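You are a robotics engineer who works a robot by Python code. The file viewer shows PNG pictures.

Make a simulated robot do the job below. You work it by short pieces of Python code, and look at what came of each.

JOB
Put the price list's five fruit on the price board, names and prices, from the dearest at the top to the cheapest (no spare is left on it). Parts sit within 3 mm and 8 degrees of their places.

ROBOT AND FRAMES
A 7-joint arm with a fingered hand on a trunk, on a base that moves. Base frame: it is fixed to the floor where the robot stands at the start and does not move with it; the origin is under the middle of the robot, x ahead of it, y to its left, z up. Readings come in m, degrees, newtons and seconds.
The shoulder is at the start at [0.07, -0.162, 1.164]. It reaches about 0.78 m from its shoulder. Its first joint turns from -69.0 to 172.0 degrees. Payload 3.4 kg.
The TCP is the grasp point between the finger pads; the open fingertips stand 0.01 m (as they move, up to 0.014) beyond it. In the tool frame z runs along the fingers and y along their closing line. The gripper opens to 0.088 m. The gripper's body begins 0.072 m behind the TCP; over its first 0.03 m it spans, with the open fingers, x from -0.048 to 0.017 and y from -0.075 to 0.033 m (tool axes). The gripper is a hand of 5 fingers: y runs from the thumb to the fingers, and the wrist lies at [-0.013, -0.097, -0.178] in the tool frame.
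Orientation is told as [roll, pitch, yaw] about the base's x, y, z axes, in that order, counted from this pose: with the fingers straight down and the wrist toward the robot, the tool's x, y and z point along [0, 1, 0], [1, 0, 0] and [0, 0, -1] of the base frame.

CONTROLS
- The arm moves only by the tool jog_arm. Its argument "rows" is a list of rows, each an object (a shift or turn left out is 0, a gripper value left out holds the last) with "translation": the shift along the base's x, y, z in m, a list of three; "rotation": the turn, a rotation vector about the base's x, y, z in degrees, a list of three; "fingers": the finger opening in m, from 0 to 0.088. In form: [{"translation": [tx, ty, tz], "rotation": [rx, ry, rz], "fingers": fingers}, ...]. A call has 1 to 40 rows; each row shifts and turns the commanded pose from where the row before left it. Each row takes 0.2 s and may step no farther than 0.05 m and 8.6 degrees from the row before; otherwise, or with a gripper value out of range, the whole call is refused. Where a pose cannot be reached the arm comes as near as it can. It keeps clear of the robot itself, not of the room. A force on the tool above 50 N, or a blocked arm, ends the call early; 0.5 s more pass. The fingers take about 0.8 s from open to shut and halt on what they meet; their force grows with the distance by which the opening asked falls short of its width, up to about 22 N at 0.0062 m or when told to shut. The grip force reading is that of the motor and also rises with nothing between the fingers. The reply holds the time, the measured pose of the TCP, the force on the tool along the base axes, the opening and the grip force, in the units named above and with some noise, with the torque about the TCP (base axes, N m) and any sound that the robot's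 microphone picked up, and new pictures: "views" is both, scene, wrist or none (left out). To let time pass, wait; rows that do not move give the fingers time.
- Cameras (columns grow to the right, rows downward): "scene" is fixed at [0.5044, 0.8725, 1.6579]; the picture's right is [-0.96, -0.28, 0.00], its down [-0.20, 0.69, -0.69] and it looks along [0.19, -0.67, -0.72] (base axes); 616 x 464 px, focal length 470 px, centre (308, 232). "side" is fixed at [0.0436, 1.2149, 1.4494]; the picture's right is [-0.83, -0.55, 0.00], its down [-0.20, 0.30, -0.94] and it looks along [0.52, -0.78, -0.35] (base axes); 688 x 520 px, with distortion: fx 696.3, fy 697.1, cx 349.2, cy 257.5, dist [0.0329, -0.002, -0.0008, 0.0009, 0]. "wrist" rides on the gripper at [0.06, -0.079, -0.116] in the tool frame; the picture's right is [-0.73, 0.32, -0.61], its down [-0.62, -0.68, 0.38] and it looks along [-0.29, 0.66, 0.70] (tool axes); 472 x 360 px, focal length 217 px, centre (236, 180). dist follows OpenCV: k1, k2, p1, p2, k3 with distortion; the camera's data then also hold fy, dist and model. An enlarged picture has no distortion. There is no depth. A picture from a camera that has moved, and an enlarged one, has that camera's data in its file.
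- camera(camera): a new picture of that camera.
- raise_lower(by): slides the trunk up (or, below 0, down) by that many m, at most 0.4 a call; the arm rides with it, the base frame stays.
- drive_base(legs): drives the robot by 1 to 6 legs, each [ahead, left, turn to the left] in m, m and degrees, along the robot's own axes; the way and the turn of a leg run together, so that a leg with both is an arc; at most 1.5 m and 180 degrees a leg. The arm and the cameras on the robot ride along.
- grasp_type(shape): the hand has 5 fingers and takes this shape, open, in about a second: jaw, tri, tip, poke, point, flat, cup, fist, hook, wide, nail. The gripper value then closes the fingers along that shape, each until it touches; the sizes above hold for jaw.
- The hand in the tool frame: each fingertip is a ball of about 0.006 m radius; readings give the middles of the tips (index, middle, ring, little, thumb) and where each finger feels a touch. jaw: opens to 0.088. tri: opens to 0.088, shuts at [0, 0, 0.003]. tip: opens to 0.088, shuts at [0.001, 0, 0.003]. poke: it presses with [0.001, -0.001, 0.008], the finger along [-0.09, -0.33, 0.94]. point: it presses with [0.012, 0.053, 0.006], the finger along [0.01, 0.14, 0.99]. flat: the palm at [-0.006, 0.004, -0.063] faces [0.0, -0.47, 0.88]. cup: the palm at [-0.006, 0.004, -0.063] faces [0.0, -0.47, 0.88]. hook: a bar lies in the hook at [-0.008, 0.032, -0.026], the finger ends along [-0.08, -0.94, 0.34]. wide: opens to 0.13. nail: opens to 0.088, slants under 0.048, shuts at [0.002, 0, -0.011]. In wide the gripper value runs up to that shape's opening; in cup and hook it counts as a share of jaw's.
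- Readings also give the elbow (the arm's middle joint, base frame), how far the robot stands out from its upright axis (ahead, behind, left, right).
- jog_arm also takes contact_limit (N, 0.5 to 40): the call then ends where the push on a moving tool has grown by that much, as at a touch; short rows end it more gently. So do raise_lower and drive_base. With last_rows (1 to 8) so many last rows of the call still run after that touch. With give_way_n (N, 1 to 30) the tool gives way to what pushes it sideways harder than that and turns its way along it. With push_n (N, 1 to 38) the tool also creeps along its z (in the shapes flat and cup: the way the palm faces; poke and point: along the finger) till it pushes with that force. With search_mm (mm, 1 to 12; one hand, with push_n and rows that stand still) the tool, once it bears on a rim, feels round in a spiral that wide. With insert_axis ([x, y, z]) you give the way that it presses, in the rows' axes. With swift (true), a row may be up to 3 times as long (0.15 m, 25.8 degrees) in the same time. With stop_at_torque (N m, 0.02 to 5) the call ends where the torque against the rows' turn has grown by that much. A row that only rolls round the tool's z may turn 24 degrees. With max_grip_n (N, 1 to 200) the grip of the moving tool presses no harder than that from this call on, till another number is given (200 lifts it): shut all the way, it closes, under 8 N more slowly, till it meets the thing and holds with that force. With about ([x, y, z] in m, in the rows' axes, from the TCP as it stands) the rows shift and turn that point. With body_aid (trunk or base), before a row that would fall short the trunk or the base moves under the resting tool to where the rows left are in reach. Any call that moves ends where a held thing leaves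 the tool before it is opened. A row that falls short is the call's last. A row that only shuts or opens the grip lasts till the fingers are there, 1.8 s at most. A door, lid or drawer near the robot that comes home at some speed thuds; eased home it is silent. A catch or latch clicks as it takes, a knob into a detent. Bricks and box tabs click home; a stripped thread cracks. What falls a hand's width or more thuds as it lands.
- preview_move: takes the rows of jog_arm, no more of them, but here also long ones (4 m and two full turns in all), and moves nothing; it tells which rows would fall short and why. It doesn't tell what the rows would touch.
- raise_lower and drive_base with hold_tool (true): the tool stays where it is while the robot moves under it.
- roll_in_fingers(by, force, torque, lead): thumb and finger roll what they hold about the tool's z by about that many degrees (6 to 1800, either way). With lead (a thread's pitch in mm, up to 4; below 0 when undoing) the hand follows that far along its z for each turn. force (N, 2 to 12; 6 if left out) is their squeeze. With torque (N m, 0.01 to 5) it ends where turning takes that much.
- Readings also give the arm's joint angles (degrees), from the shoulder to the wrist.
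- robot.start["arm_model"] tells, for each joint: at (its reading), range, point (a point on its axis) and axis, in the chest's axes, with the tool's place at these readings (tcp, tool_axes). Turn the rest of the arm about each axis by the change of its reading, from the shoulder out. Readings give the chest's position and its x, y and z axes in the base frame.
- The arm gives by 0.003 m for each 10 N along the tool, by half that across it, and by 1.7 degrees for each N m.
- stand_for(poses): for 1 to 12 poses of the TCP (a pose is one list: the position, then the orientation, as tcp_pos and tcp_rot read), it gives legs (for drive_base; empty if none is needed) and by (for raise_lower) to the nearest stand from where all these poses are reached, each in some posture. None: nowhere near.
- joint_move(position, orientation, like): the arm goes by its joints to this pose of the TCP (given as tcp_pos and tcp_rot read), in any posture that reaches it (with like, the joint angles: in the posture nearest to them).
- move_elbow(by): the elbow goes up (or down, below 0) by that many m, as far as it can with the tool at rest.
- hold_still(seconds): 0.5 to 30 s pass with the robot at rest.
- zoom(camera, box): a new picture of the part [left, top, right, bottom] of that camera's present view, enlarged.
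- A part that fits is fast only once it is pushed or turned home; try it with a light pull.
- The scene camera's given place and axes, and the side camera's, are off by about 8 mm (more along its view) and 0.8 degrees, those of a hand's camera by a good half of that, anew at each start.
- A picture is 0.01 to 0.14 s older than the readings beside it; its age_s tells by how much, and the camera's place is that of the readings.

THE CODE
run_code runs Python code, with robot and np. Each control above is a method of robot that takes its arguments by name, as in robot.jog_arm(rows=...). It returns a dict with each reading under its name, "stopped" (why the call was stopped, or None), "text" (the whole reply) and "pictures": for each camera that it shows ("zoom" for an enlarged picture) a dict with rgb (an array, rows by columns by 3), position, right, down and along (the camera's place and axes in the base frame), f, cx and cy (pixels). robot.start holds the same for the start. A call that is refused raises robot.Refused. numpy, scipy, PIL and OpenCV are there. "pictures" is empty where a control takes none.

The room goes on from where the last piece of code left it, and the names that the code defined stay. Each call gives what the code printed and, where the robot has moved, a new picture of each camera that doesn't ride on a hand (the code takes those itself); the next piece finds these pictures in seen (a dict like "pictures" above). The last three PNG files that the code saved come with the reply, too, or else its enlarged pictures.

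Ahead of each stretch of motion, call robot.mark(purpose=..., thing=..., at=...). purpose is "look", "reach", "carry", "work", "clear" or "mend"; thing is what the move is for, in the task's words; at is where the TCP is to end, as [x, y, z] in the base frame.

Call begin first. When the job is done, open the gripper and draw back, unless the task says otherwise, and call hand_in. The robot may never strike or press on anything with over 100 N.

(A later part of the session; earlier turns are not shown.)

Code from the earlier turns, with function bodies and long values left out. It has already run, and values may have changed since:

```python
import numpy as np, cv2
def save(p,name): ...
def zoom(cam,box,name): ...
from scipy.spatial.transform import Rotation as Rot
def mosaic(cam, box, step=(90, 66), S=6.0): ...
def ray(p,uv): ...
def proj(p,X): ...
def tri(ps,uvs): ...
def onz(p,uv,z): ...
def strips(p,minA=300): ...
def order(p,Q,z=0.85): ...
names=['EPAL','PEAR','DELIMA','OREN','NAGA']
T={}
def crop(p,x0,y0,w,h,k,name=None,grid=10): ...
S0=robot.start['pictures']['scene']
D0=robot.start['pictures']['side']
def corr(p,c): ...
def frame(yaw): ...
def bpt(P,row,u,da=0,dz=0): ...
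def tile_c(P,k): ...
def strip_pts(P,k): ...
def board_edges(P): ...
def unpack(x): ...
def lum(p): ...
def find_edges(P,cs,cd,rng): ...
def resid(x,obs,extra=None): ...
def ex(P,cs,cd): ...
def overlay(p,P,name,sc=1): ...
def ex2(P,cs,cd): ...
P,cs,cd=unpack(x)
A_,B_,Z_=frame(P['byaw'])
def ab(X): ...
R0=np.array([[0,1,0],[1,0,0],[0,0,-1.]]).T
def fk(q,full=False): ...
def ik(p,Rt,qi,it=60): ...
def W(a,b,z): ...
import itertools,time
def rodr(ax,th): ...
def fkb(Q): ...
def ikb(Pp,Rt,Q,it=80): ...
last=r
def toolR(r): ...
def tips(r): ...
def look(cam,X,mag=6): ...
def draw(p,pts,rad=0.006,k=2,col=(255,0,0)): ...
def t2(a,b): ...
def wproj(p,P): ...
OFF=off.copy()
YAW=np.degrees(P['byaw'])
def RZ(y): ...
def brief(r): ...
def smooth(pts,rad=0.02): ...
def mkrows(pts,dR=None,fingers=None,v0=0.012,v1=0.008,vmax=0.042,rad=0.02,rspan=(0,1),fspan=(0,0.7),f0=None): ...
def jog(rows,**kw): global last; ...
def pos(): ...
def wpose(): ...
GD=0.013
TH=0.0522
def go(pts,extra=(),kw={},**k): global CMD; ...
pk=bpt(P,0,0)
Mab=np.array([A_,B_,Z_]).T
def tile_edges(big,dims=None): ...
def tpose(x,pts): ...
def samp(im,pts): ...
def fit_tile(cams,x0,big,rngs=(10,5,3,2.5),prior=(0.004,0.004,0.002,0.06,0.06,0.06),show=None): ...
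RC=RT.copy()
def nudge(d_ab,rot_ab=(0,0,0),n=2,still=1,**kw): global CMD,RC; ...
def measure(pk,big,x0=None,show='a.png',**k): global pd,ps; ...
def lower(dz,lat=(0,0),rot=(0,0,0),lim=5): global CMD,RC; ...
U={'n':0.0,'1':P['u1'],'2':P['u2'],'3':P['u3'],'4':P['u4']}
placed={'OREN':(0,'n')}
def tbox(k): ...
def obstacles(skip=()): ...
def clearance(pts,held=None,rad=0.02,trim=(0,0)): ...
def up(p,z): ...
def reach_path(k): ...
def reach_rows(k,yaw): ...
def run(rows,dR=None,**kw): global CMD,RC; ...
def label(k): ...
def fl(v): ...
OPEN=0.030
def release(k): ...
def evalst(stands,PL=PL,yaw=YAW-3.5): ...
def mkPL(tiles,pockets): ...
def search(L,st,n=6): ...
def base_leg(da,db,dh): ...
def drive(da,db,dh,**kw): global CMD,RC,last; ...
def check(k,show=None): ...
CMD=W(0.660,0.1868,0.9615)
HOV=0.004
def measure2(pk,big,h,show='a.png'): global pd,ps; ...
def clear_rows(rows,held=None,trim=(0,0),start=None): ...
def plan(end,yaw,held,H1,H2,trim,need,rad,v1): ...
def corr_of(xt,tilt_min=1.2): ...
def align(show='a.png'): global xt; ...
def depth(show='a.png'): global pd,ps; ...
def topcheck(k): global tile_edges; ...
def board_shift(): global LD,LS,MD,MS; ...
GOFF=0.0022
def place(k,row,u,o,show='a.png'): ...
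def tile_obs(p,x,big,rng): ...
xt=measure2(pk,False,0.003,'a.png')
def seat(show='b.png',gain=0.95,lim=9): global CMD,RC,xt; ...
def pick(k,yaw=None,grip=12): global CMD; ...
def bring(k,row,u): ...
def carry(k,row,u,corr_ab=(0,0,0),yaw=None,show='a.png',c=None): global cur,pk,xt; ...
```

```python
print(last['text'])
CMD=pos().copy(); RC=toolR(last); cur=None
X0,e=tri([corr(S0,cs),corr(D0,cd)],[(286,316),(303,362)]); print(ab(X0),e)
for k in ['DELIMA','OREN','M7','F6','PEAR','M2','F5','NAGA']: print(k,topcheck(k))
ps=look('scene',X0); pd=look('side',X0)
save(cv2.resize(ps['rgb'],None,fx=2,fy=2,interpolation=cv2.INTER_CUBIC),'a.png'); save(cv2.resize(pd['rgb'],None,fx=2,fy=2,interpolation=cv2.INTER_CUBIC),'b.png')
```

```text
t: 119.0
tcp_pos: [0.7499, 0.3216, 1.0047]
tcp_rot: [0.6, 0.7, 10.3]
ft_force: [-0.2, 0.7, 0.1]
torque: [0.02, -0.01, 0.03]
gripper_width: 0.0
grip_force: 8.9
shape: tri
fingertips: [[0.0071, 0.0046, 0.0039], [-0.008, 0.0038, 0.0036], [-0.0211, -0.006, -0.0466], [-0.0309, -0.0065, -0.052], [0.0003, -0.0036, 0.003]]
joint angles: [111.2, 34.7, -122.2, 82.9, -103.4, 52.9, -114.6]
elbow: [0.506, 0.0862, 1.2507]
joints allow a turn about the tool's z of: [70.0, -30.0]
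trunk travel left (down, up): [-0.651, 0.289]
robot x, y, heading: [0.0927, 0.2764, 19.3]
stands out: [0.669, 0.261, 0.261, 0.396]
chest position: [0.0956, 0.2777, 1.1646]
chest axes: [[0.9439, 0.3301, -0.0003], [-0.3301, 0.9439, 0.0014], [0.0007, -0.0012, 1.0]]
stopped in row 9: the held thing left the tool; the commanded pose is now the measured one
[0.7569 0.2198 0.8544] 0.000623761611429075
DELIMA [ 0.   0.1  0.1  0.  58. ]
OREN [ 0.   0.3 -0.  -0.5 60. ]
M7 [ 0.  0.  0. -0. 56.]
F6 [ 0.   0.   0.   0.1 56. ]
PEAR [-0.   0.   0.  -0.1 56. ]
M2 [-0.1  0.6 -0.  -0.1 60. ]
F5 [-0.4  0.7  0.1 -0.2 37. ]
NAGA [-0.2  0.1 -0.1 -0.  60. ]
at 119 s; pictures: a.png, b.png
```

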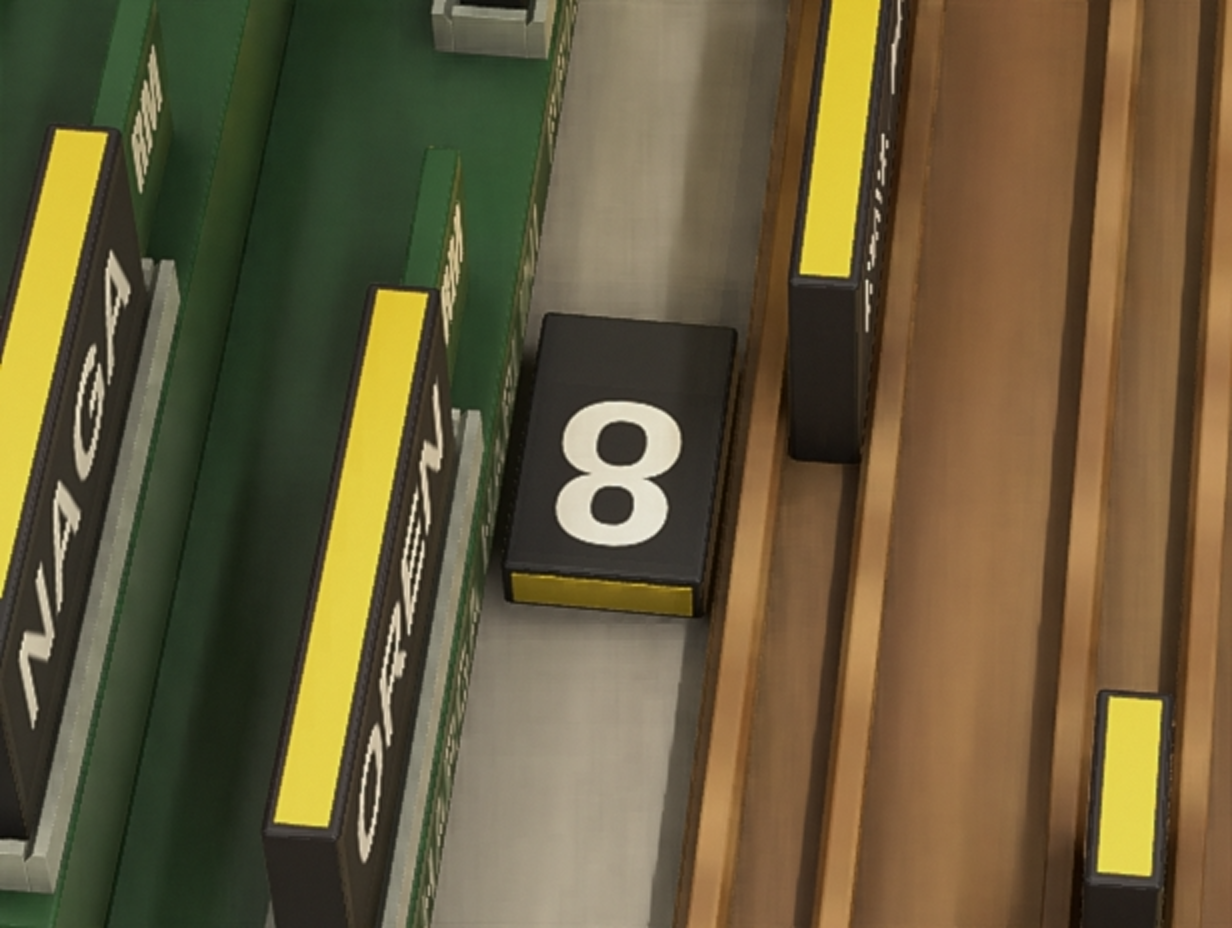

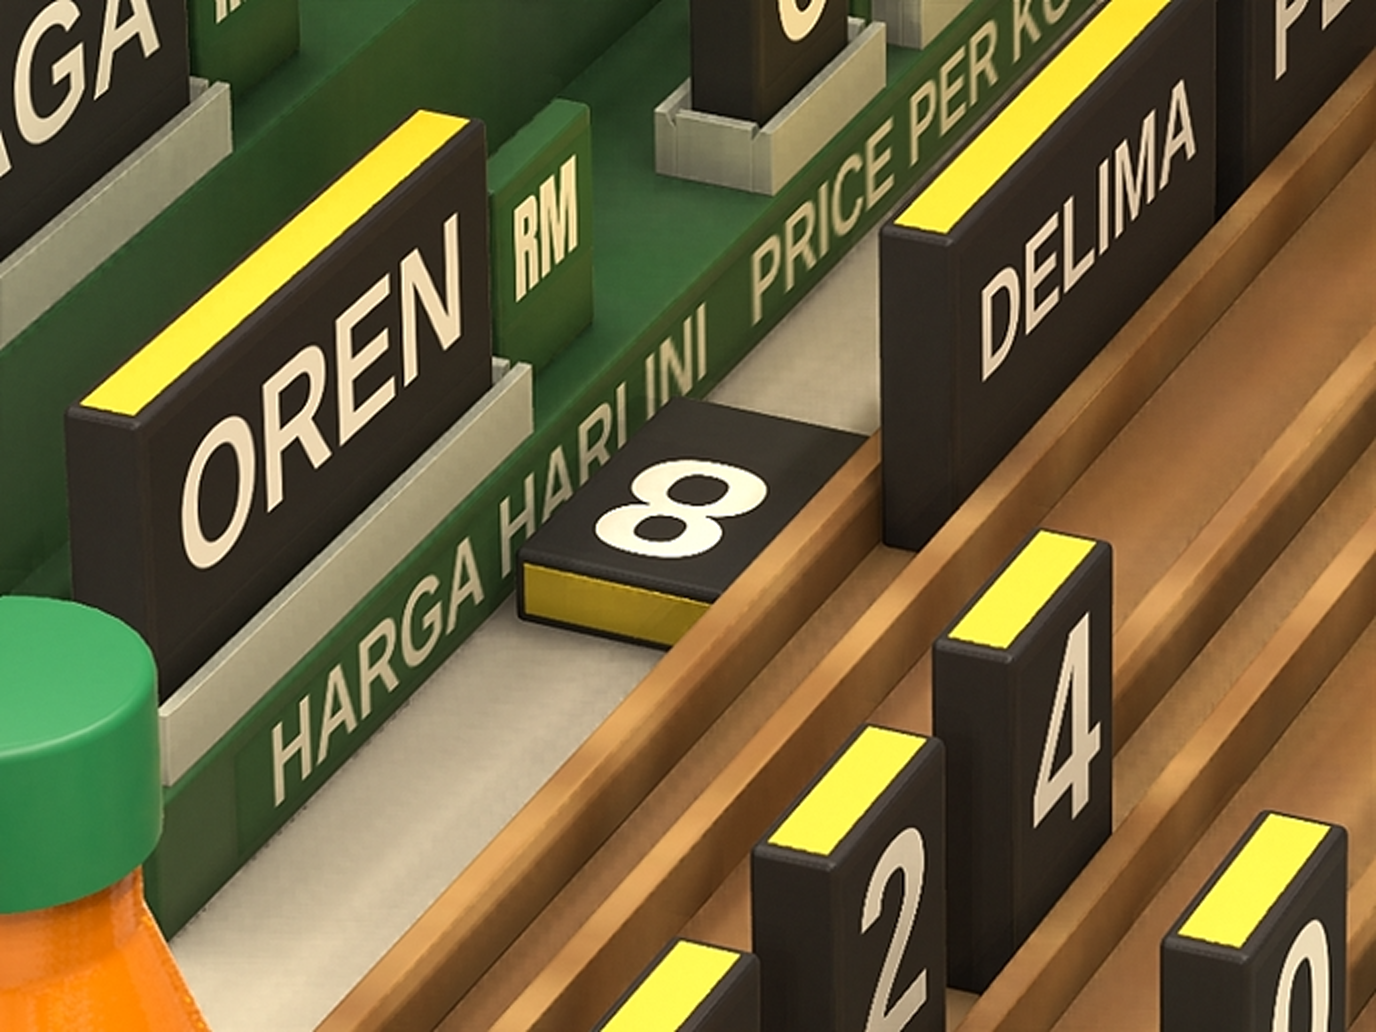

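```python
GOFF=0.0013; GD=0.0145
T_fallen=T.pop('M6')
def pick_free(k,yaw=None,h2=0.06):
    yaw=YAW-1.0 if yaw is None else yaw
    g=tile_c(P,k)-OFF-[0,0,GD]+A_*GOFF; dR=RZ(yaw)@R0@RC.T
    rows=mkrows([CMD,g+[0,0,h2],g],dR,fingers=OPEN,f0=max(last['gripper_width'],0.012),fspan=(0,0.25),v0=0.012,v1=0.005,rad=0.028,rspan=(0,0.7))
    c=clear_rows(rows,None,(0,0.026)); print('  ',len(rows),c); assert c[0][0]>7
    pv=robot.preview_move(rows=rows)['text']
    if not pv.startswith('every row'): print(pv); raise RuntimeError('reach')
    robot.mark(purpose='reach',thing=label(k),at=fl(g))
    r=run(rows+[dict(fingers=0.0)],dR,max_grip_n=12)
    if r['stopped'] or not(0.003<r['gripper_width']<0.014): raise RuntimeError('grasp')
    o=topcheck(k); print('  ',k,'top off mm',o); return o
o=pick_free('F3',h2=0.065)
def carry_o(k,row,u,o):
    if abs(o[0])>3: raise RuntimeError('leans in the grip')
    e=ab(pos()-CMD); carry(k,row,u,corr_ab=(0.6*e[0]-0.0002*np.clip(o[0],-2,2),0.5*e[1]-o[1]/1000,0.6*e[2]))
def bring(k,row,u):
    global o
    o=pick(k); carry_o(k,row,u,o)
carry_o('F3',2,'2',o)
```

```text
10 [(9.5, 'hand', 'F3'), (29.6, 'hand', 'F2'), (37.8, 'hand', 'F5')]
t 124.0 ab [0.6045 0.0833 0.8941] rot [-0.1, 0.0, 10.3] F [1.2, -0.1, -0.6] Tq [0.03, 0.0, 0.0] w 0.0066 g 12.0 q [ 100   68 -125  133 -145   65  -88] stop None
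   meas-cmd mm [-0.3  1.9 -1.8] tips [[0.0076, 0.0074, 0.0041], [-0.0082, 0.0078, 0.0031], [0.0006, -0.0121, 0.0019]]
   F3 top off mm [-0.3 -0.5  0.1  0.5 58. ]
   plan h 0.040 0.035 rows 12 [(12.1, 'tile', 'F5'), (14.2, 'tile', 'dot2'), (18.3, 'tile', 'M4')]
t 127.4 ab [0.877  0.1235 0.9964] rot [-0.1, 0.1, 10.3] F [-0.2, 0.6, 0.2] Tq [-0.01, -0.03, 0.02] w 0.0073 g 11.9 q [  98   29 -109   52  -97   52 -142] stop None
   meas-cmd mm [ 0.4  0.2 -0. ] tips [[0.0062, 0.0063, 0.0023], [-0.0082, 0.0078, 0.0031], [-0.0025, -0.0118, 0.0013]]
   tile-pocket mm [-0.3   0.47  6.47] rot [-0.6   0.67  2.16] sd [0.1  0.14 0.06] [0.14 0.11 0.18] n 102
at 127 s; pictures: scene, side, a.png
```

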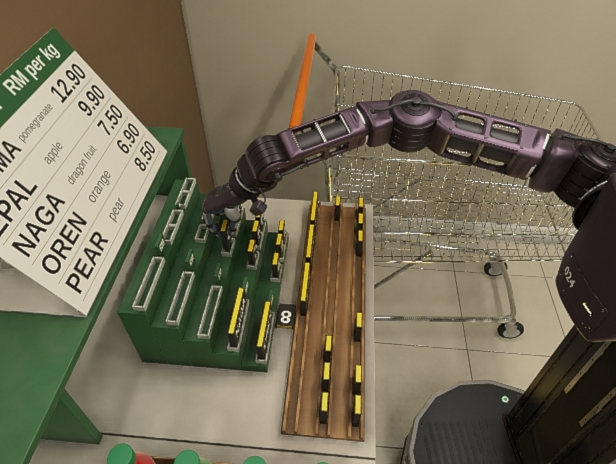

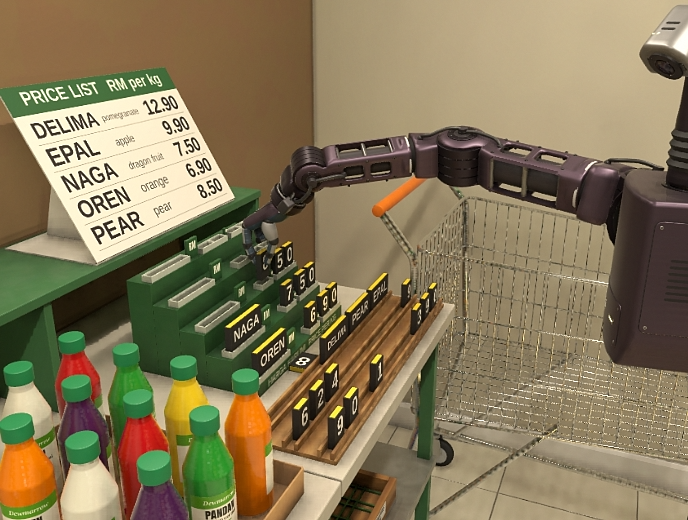

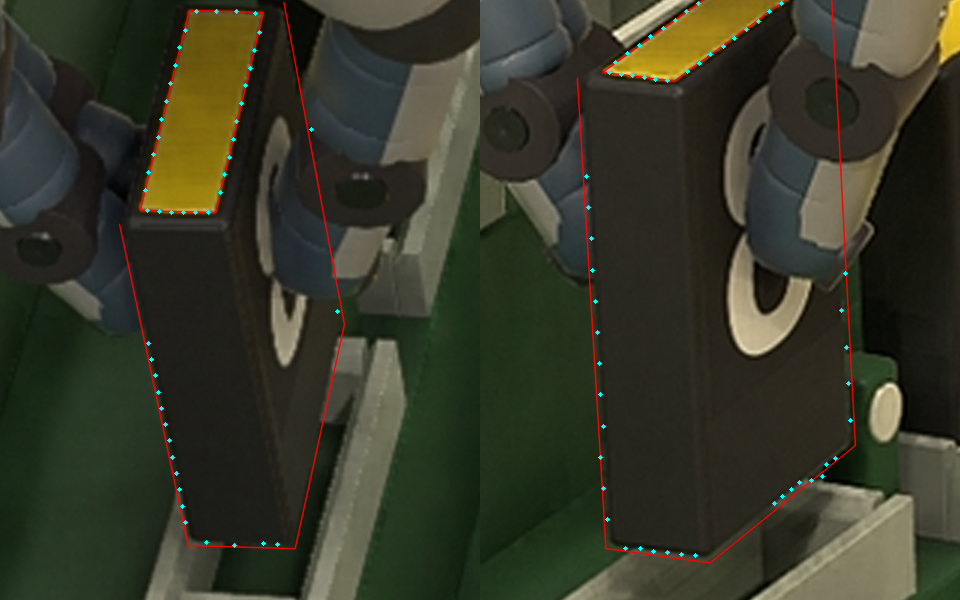

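```python
assert seat(show=None)
def pv_to(pts):
    rows=[];c=CMD
    for p in pts: rows.append(dict(translation=fl(p-c))); c=p
    return robot.preview_move(rows=rows)['text'].split('\n')[0]
g=tile_c(P,'PEAR')-OFF-[0,0,GD]; e=bpt(P,2,0,0,HOV+TH-GD)-OFF+A_*0.002
print(pv_to([CMD+[0,0,0.05],g+[0,0,0.06],g,g+[0,0,0.07],e+[0,0,0.04],e,e-[0,0,0.016],e+[0,0,0.035]]))
ch=np.array(last['chest position']); hd0=19.3; qn=np.array(last['joint angles'])
search(mkPL(['PEAR'],[(2,'n')]),[(0,0,0,0)])
```

```text
seat [ 0.31 -0.6   0.  ] [ 0.    0.   -2.16]
t 128.9 ab [0.8766 0.1226 0.9794] rot [-0.1, -0.1, 8.0] F [1.1, 0.0, 3.2] Tq [0.0, 0.0, -0.01] w 0.0076 g 12.1 q [  97   29 -110   52  -99   51 -138] stop None
   meas-cmd mm [-0.3 -0.   0.6] tips [[0.0062, 0.0063, 0.0023], [-0.0082, 0.0078, 0.0031], [-0.0025, -0.0118, 0.0013]]
   seated? mm [ -0.6   -0.48 -11.13] rot [-0.14 -0.11  0.03] n 81
every row is in reach
(0, 0, 0, 0) p2n+:20/6 PEAR+:21/6 p2n:24/6 PEAR:26/6
at 129 s; pictures: scene, side, 327_zoom.png, 328_zoom.png
```

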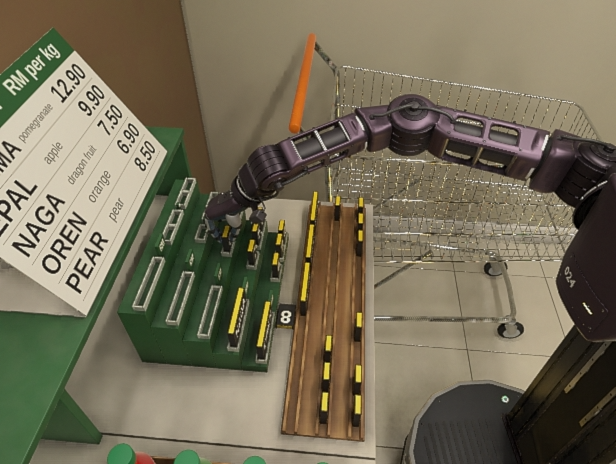

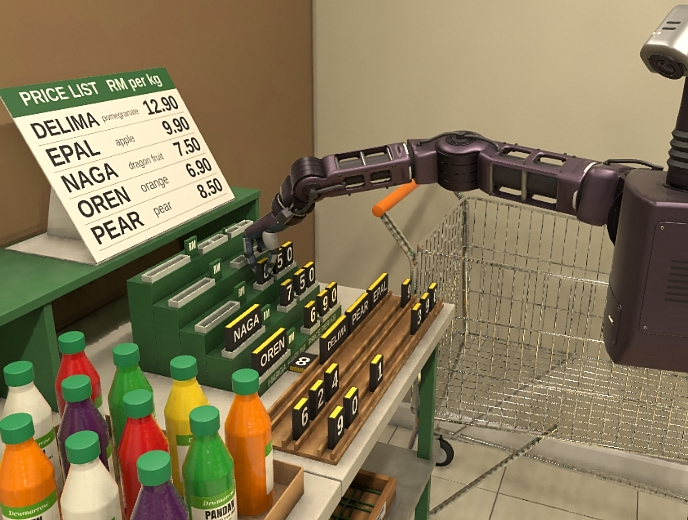

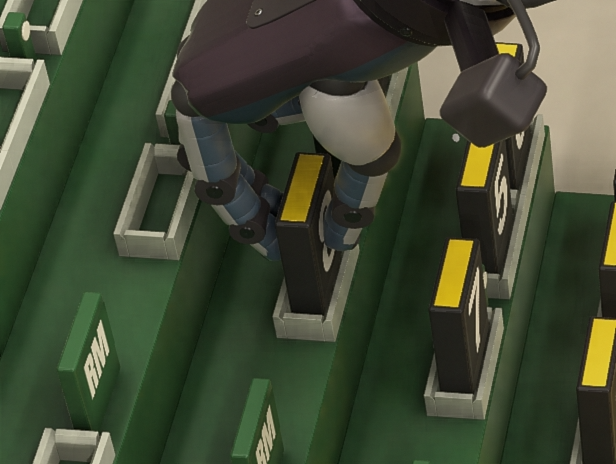

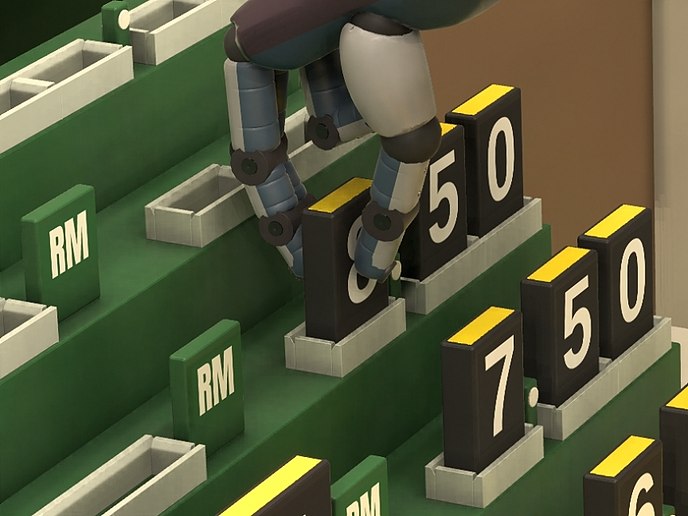

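```python
GD=0.0138
bring('PEAR',2,'n')
```

```text
plan h 0.054 0.058 rows 11 [(9.1, 'hand', 'F3'), (10.0, 'hand', 'PEAR'), (15.5, 'hand', 'rim3')]
t 130.2 ab [0.8755 0.1216 0.9768] rot [-0.1, 0.0, 7.9] F [-2.1, -0.4, 0.8] Tq [-0.01, -0.04, -0.03] w 0.0178 g 0.0 q [  97   29 -110   52  -99   51 -138] stop None
t 134.7 ab [0.7159 0.0499 0.8946] rot [-0.3, -0.1, 10.4] F [0.6, 0.7, -0.5] Tq [-0.05, -0.02, -0.01] w 0.0073 g 12.3 q [ 100   61 -122  106 -131   49 -106] stop None
   meas-cmd mm [ 1.2 -0.9 -2. ] tips [[0.0073, 0.0073, 0.0032], [-0.007, 0.0069, 0.0034], [0.0008, -0.0128, 0.0023]]
   F3 top off mm [-0.4 -0.4 -0.1 -0.  60. ]
   PEAR top off mm [ 0.1 -0.3  0.2 -0.7 47. ]
   plan h 0.090 0.075 rows 15 [(13.0, 'tile', 'RM2'), (13.1, 'tile', 'DELIMA'), (16.8, 'tile', 'EPAL')]
t 138.1 ab [0.8783 0.2799 0.9951] rot [-0.3, -0.1, 10.4] F [-0.1, 0.5, -0.1] Tq [0.02, 0.01, 0.01] w 0.0065 g 12.1 q [  95    5 -107   32  -98   56 -138] stop None
   meas-cmd mm [ 1.   1.2 -1.9] tips [[0.0076, 0.0073, 0.0024], [-0.0066, 0.0075, 0.0037], [-0.0007, -0.0124, 0.0027]]
   tile-pocket mm [-0.84  2.98  2.86] rot [2.21 1.25 0.8 ] sd [0.1  0.11 0.07] [0.08 0.11 0.06] n 91
at 138 s; pictures: scene, side, a.png
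```

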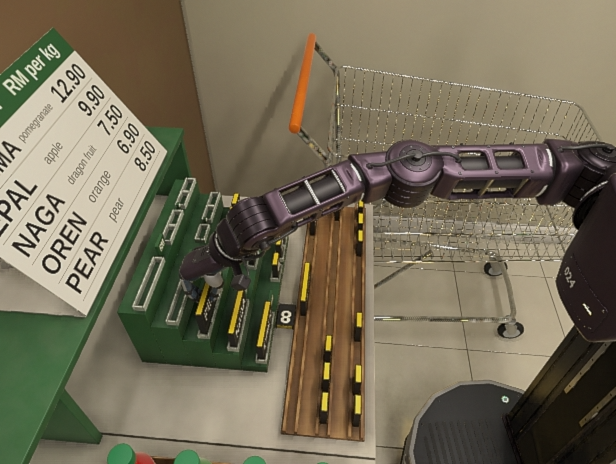

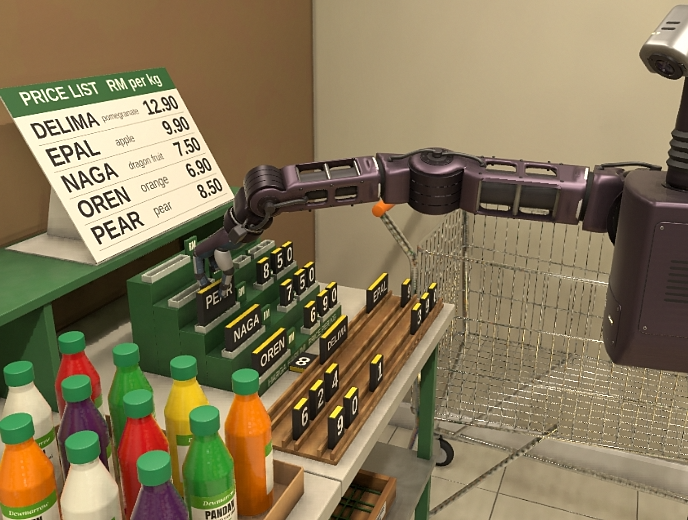

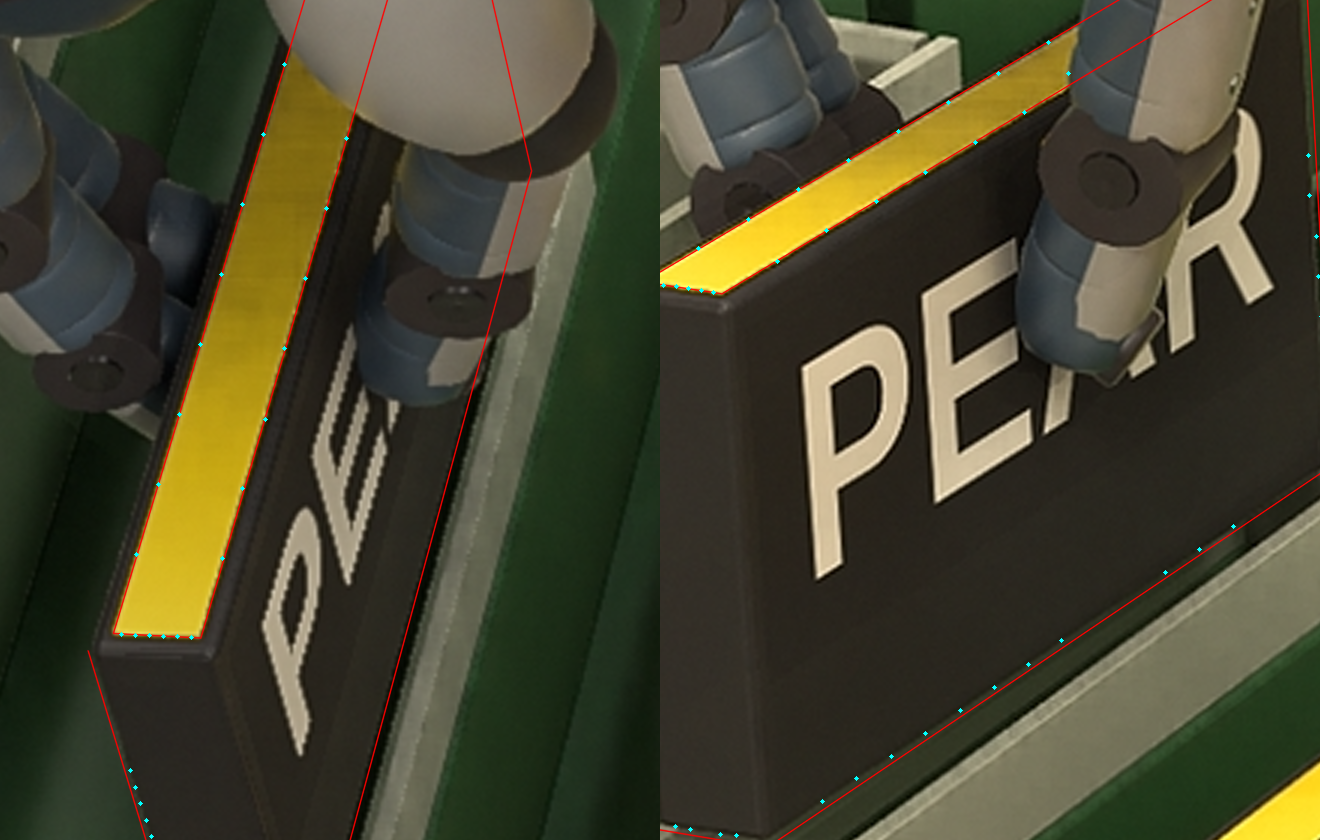

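```python
align()
d=(xt[:3]-ab(pk))*1000
if abs(d[0])<1.6 and abs(d[1])<2 and abs(np.degrees(xt[5]))<1.2: print(seat(show='b.png'))
```

```text
align [-0.0047 -1.5505  0.0381] [-2.21 -1.25 -0.8 ]
t 139.1 ab [0.8769 0.2777 0.9948] rot [-2.4, -1.1, 9.5] F [-0.3, -0.1, 0.1] Tq [-0.04, 0.0, 0.0] w 0.0054 g 12.2 q [  96    5 -109   33 -100   57 -134] stop None
   meas-cmd mm [-0.4891  0.5579 -2.2618]
   tile-pocket mm [-0.31 -0.82  2.88] rot [-1.97  0.48 -4.43] sd [0.11 0.1  0.07] [0.08 0.13 0.07] n 92
at 139 s; pictures: scene, side, a.png
```

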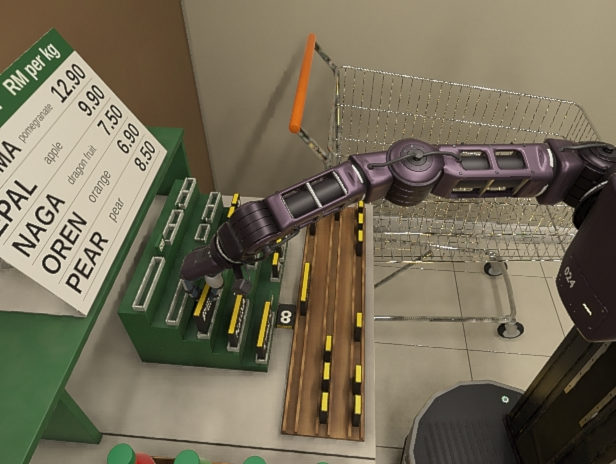

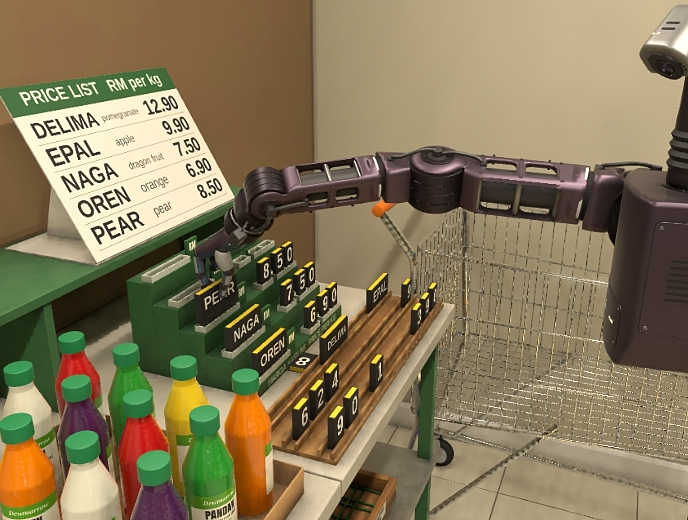

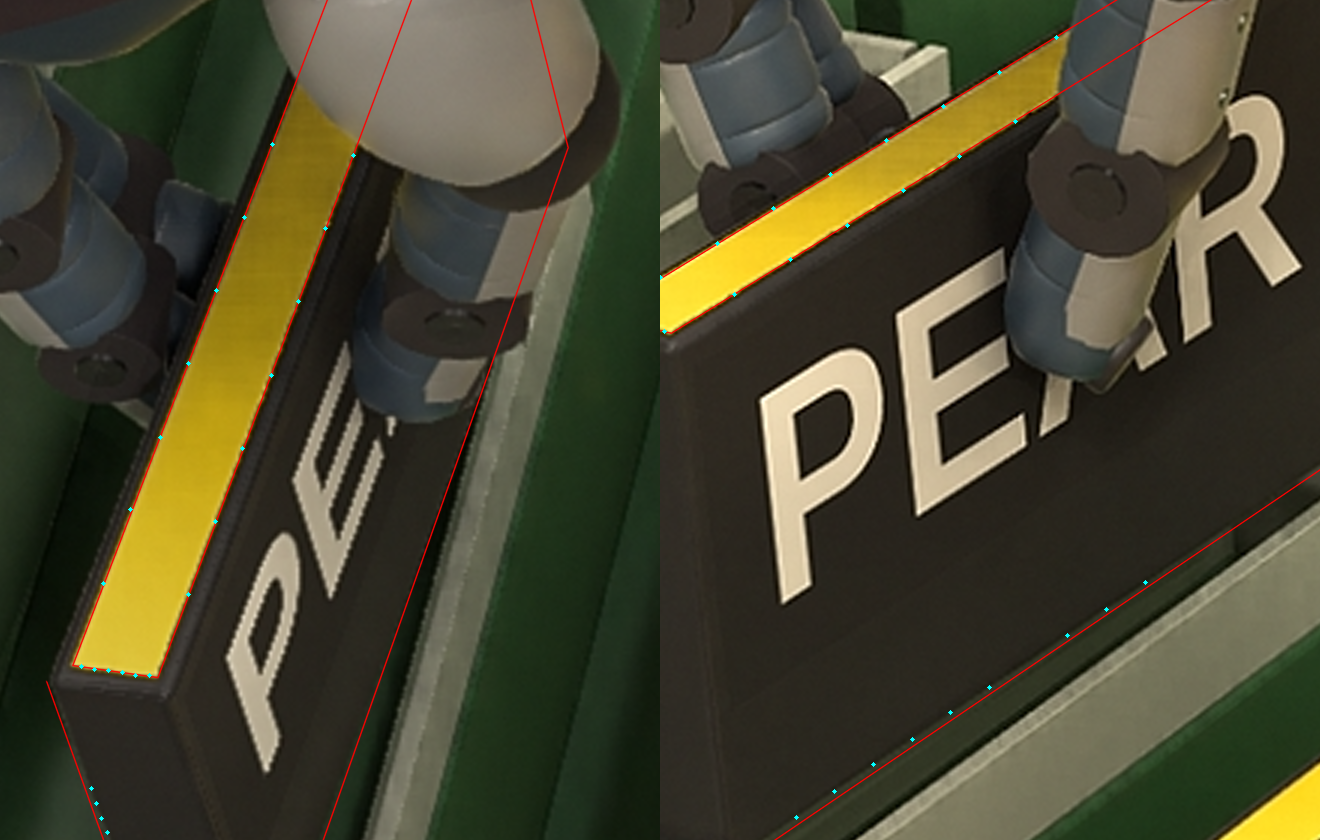

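```python
print(last['fingertips'],last['touch'])
d,w=corr_of(xt); print(d*1000,w)
rows=[dict(translation=fl(Mab@(d*a+[0,0,z])),rotation=fl(Mab@w*a)) for a,z in [(0.3,0.0015),(0.4,0),(0.3,0)]]+[dict(translation=[0,0,0])]
run(rows,Rot.from_rotvec(np.radians(Mab@w)).as_matrix())
xt=measure2(pk,True,0.004,'a.png')
```

```text
[[0.0067, 0.0069, 0.0045], [-0.0066, 0.0075, 0.0037], [-0.0207, -0.0051, -0.0552], [-0.0308, -0.0053, -0.0589], [0.0012, -0.0121, 0.0018]] [[0.0075, 0.0037, 0.004], [-0.0055, 0.0034, 0.0035], None, None, [0.0011, -0.0082, 0.0018]]
[ 0.2658 -0.245   0.0188] [1.9741 0.     4.4267]
t 140.2 ab [0.8776 0.2784 0.9972] rot [-0.2, -1.2, 14.0] F [-0.4, 0.6, -0.7] Tq [-0.01, 0.03, 0.0] w 0.0054 g 11.6 q [  96    8 -107   37  -98   54 -138] stop None
   meas-cmd mm [-0.   1.5 -1.4] tips [[0.0067, 0.0069, 0.0045], [-0.0066, 0.0075, 0.0037], [0.0012, -0.0121, 0.0018]]
   tile-pocket mm [-0.05  0.2   4.88] rot [0.1  0.41 0.48] sd [0.12 0.11 0.07] [0.09 0.14 0.07] n 89
at 140 s; pictures: scene, side, a.png
```

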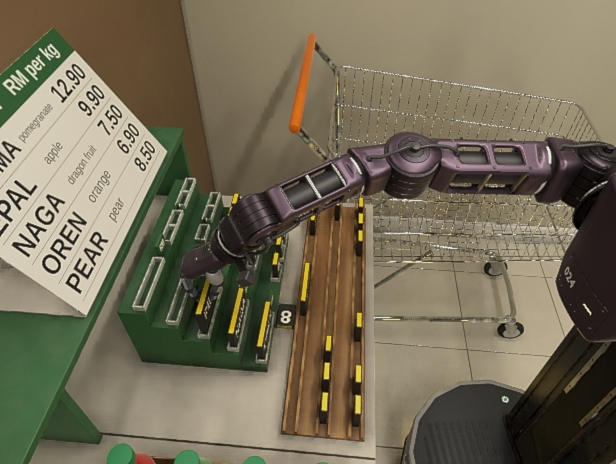

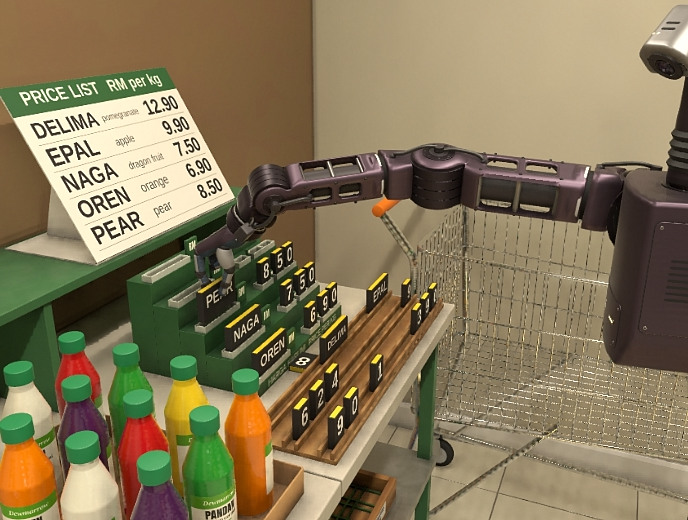

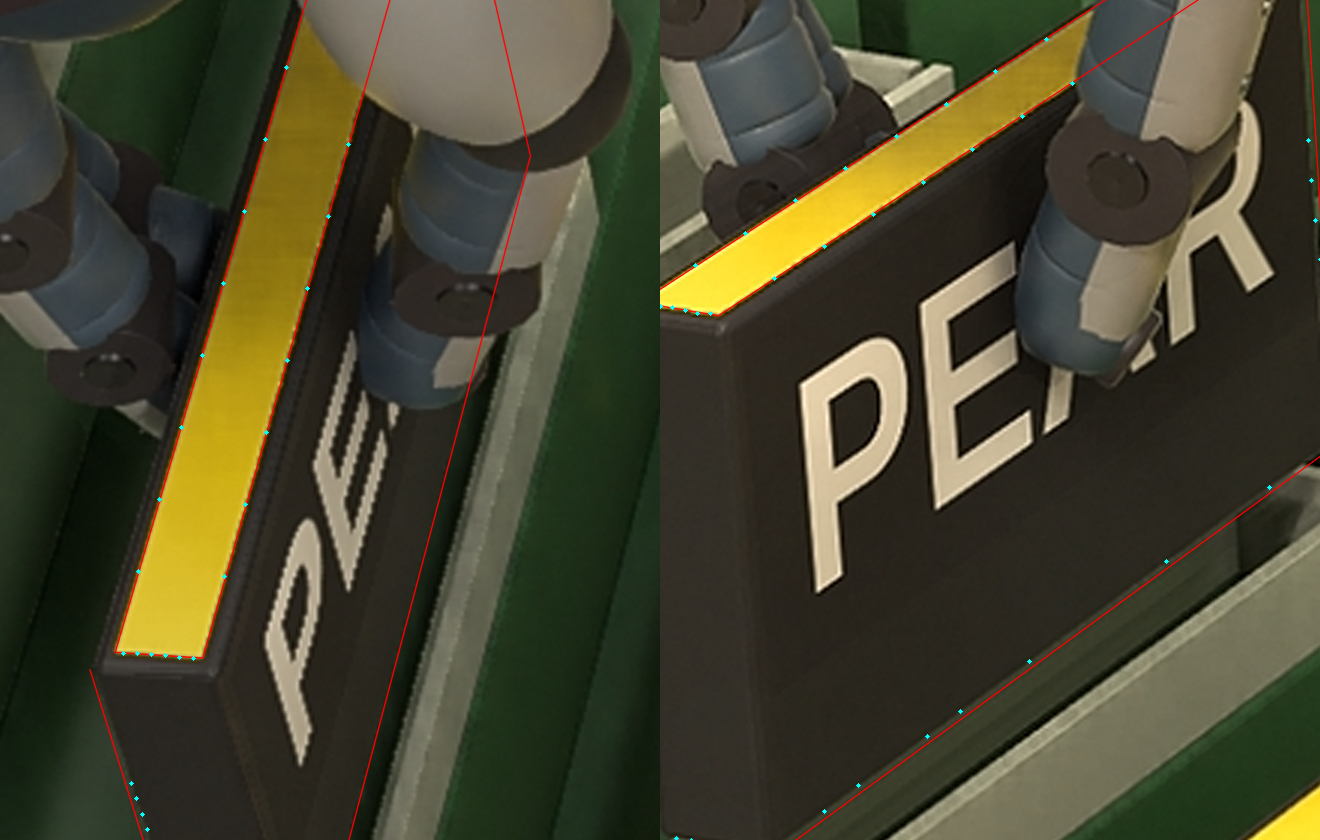

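```python
print(seat(show='b.png'))
ch=np.array(last['chest position']); ch[2]=1.165; qn=np.array([100,40,-120,90,-115,55,-110.])
def evalst(stands,PL,yaw=YAW-1):
    Pp=[];Rt=[]
    for da,db,dh,dz in stands:
        Rz=RZ(-(hd0+dh))
        for n_,c in PL: Pp.append(Rz@(c-ch-W(da,db,dz))); Rt.append(Rz@RZ(yaw)@R0)
    Q,e,m,pts=ikb(np.array(Pp),np.array(Rt),np.tile(qn,(len(Pp),1)))
    return np.where(e<0.002,m.min(1),-e*1000-20).reshape(len(stands),-1),m.argmin(1).reshape(len(stands),-1)+1,Q.reshape(len(stands),-1,7)
print(ab(ch))
st=list(itertools.product([0.03,0.05,0.07,0.09,0.11],[-0.03,0,0.03,0.06],[-8,0,8,16],[0,0.04,0.08]))
print('B all'); search(mkPL(['F8','F9','M8','DELIMA','M0','F1','F0','EPAL'],[(3,'4'),(4,'4'),(4,'n')]),st,5)
st=list(itertools.product([0,0.02,0.04,0.06],[-0.06,-0.03,0,0.03,0.06],[0,8,16,24],[0,0.04]))
print('B1 row3'); search(mkPL(['M0','F1','F0','EPAL'],[(3,'4'),(3,'n')]),st,5)
st=list(itertools.product([0.04,0.06,0.08,0.10,0.12],[-0.2,-0.15,-0.10,-0.05,0],[0,8,16,24],[0,0.04]))
print('B2 row4'); search(mkPL(['F6','F8','F9','M8','DELIMA'],[(4,'4'),(4,'n')]),st,5)
```

```text
seat [ 0.04 -0.23 -0.  ] [ 0.    0.   -0.48]
t 141.4 ab [0.879  0.2809 0.9849] rot [-0.1, -1.3, 13.5] F [0.0, 4.4, 5.5] Tq [-0.04, 0.02, 0.02] w 0.0059 g 12.0 q [  94    7 -107   36  -99   53 -137] stop None
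   meas-cmd mm [1.4 4.2 2.4] tips [[0.0067, 0.0069, 0.0045], [-0.0078, 0.0072, 0.003], [-0.0001, -0.0118, 0.0023]]
   seated? mm [ 0.1  -0.94 -6.63] rot [-5.16 -0.03 -0.08] n 72
False
[0.1493 0.2558 1.165 ]
B all
(0.09, 0.03, 8, 0.04) p44+:3/7 F1+:4/4 F8+:4/4 F8:4/3 p44:7/7
(0.07, 0, 16, 0.08) F8:3/6 F1+:4/4 DELIMA:6/5 F8+:6/3 M8:6/6
(0.09, 0.03, 8, 0.08) F8:3/3 DELIMA:5/5 p44+:6/7 M8:6/6 F9:6/6
(0.05, -0.03, 16, 0.08) F1:2/3 F1+:3/4 p44+:6/7 F8:6/6 p44:8/7
(0.11, 0.06, 0, 0.08) F8:2/6 p44+:2/7 p44:4/7 F8+:4/4 F9:5/6
B1 row3
(0.06, 0.03, 16, 0.04) F1+:8/4 p34+:13/7 F1:14/4 F0+:15/2 p34:16/7
(0.06, 0.03, 8, 0.04) F1+:8/4 p34+:12/7 F1:14/4 p34:15/7 F0+:18/4
(0.02, 0, 24, 0.04) p34+:8/7 F1+:10/4 p34:11/7 F0+:13/2 F1:16/4
(0.06, 0.03, 0, 0.04) p34+:8/7 F1+:9/4 p34:11/7 F1:15/5 F0+:18/4
(0, -0.03, 24, 0.04) p34+:7/7 F1+:9/4 p34:10/7 F1:15/4 F0+:17/2
B2 row4
(0.12, -0.2, 24, 0) F9:4/2 F9+:5/2 DELIMA:5/6 DELIMA+:8/6 F8:9/2
(0.12, -0.2, 24, 0.04) F9:4/2 DELIMA:4/6 F9+:4/2 DELIMA+:6/6 F6:7/3
(0.08, -0.15, 24, 0.04) F6:3/3 DELIMA+:5/6 DELIMA:5/6 F6+:7/3 p4n+:9/4
(0.08, -0.1, 16, 0.04) F6:3/3 F6+:4/4 DELIMA:7/6 DELIMA+:7/6 p4n+:9/4
(0.1, -0.15, 24, 0) DELIMA:3/6 DELIMA+:4/6 F6+:4/4 F6:5/3 F9:10/6
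at 141 s; pictures: scene, side, b.png
```

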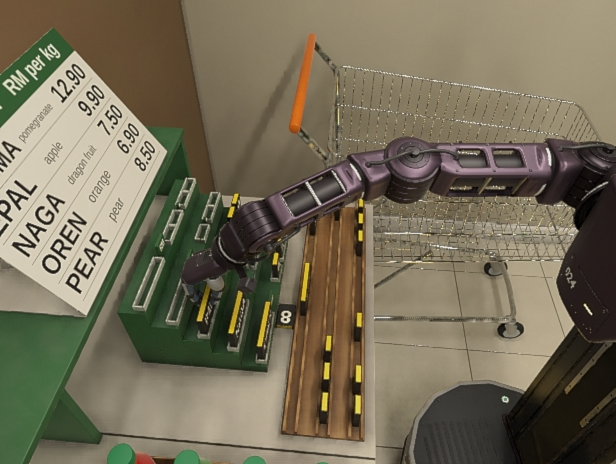

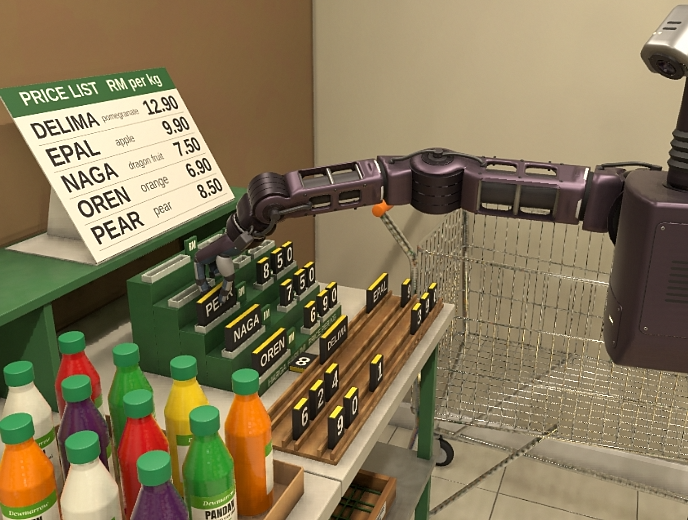

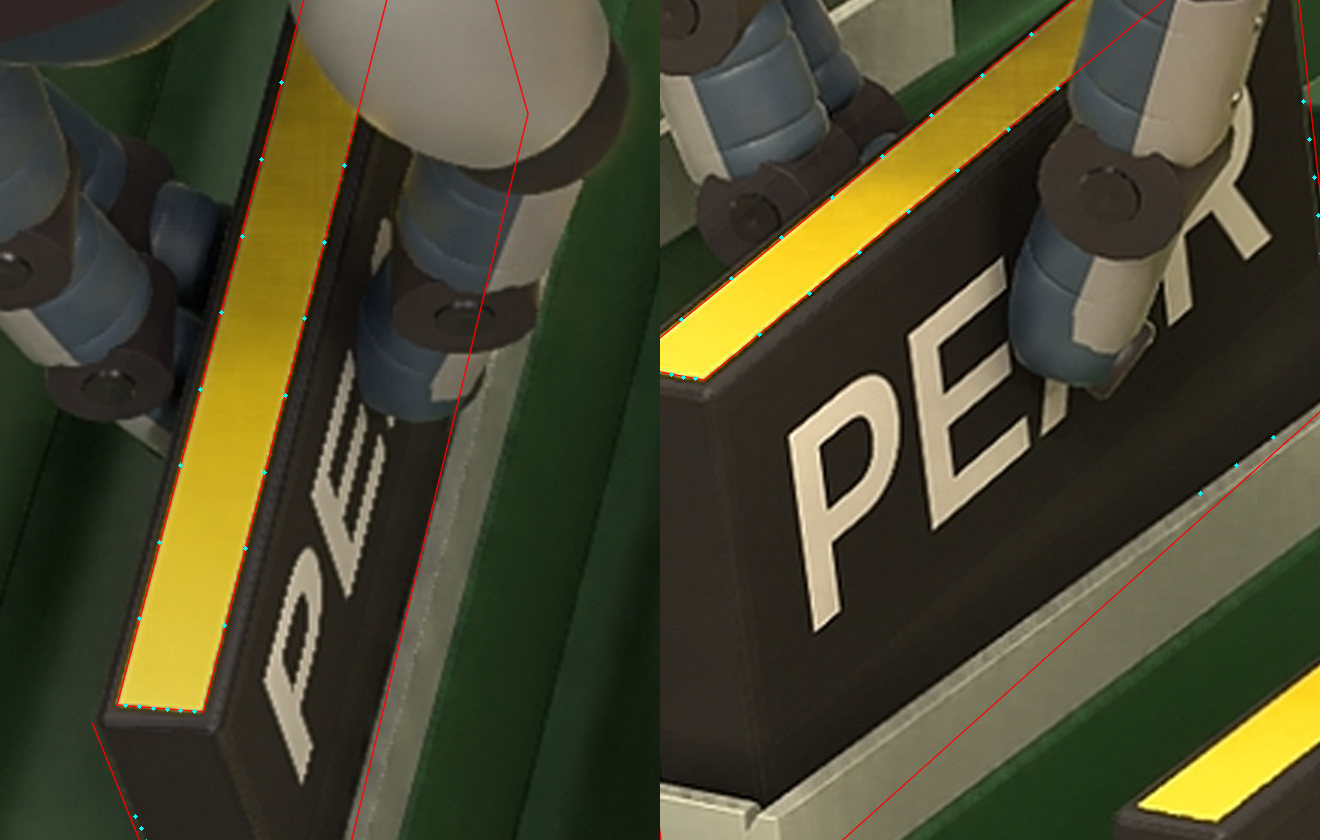

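```python
robot.mark(purpose='mend',thing='PEAR name tile',at=fl(CMD+B_*0.001))
rows=[dict(translation=fl(W(0,b,z)),rotation=fl(A_*r_)) for b,z,r_ in [(0.001,0.0035,1.0),(0,0.0015,2.1),(0,0,2.0)]]+[dict(translation=[0,0,0])]
run(rows,Rot.from_rotvec(np.radians(A_*5.1)).as_matrix(),contact_limit=10)
xt=depth('b.png')
```

```text
t 143.0 ab [0.8784 0.2791 0.9843] rot [4.7, -1.3, 13.4] F [-0.2, -1.5, 0.4] Tq [0.0, -0.02, -0.03] w 0.0054 g 12.1 q [  94   10 -106   40  -98   51 -136] stop None
   meas-cmd mm [ 0.7  1.4 -3.2] tips [[0.0067, 0.0069, 0.0045], [-0.0059, 0.0077, 0.0029], [-0.0001, -0.0118, 0.0023]]
   seated? mm [-0.08  0.49 -7.52] rot [0.58 1.19 0.57] n 74
at 143 s; pictures: scene, side, b.png
```

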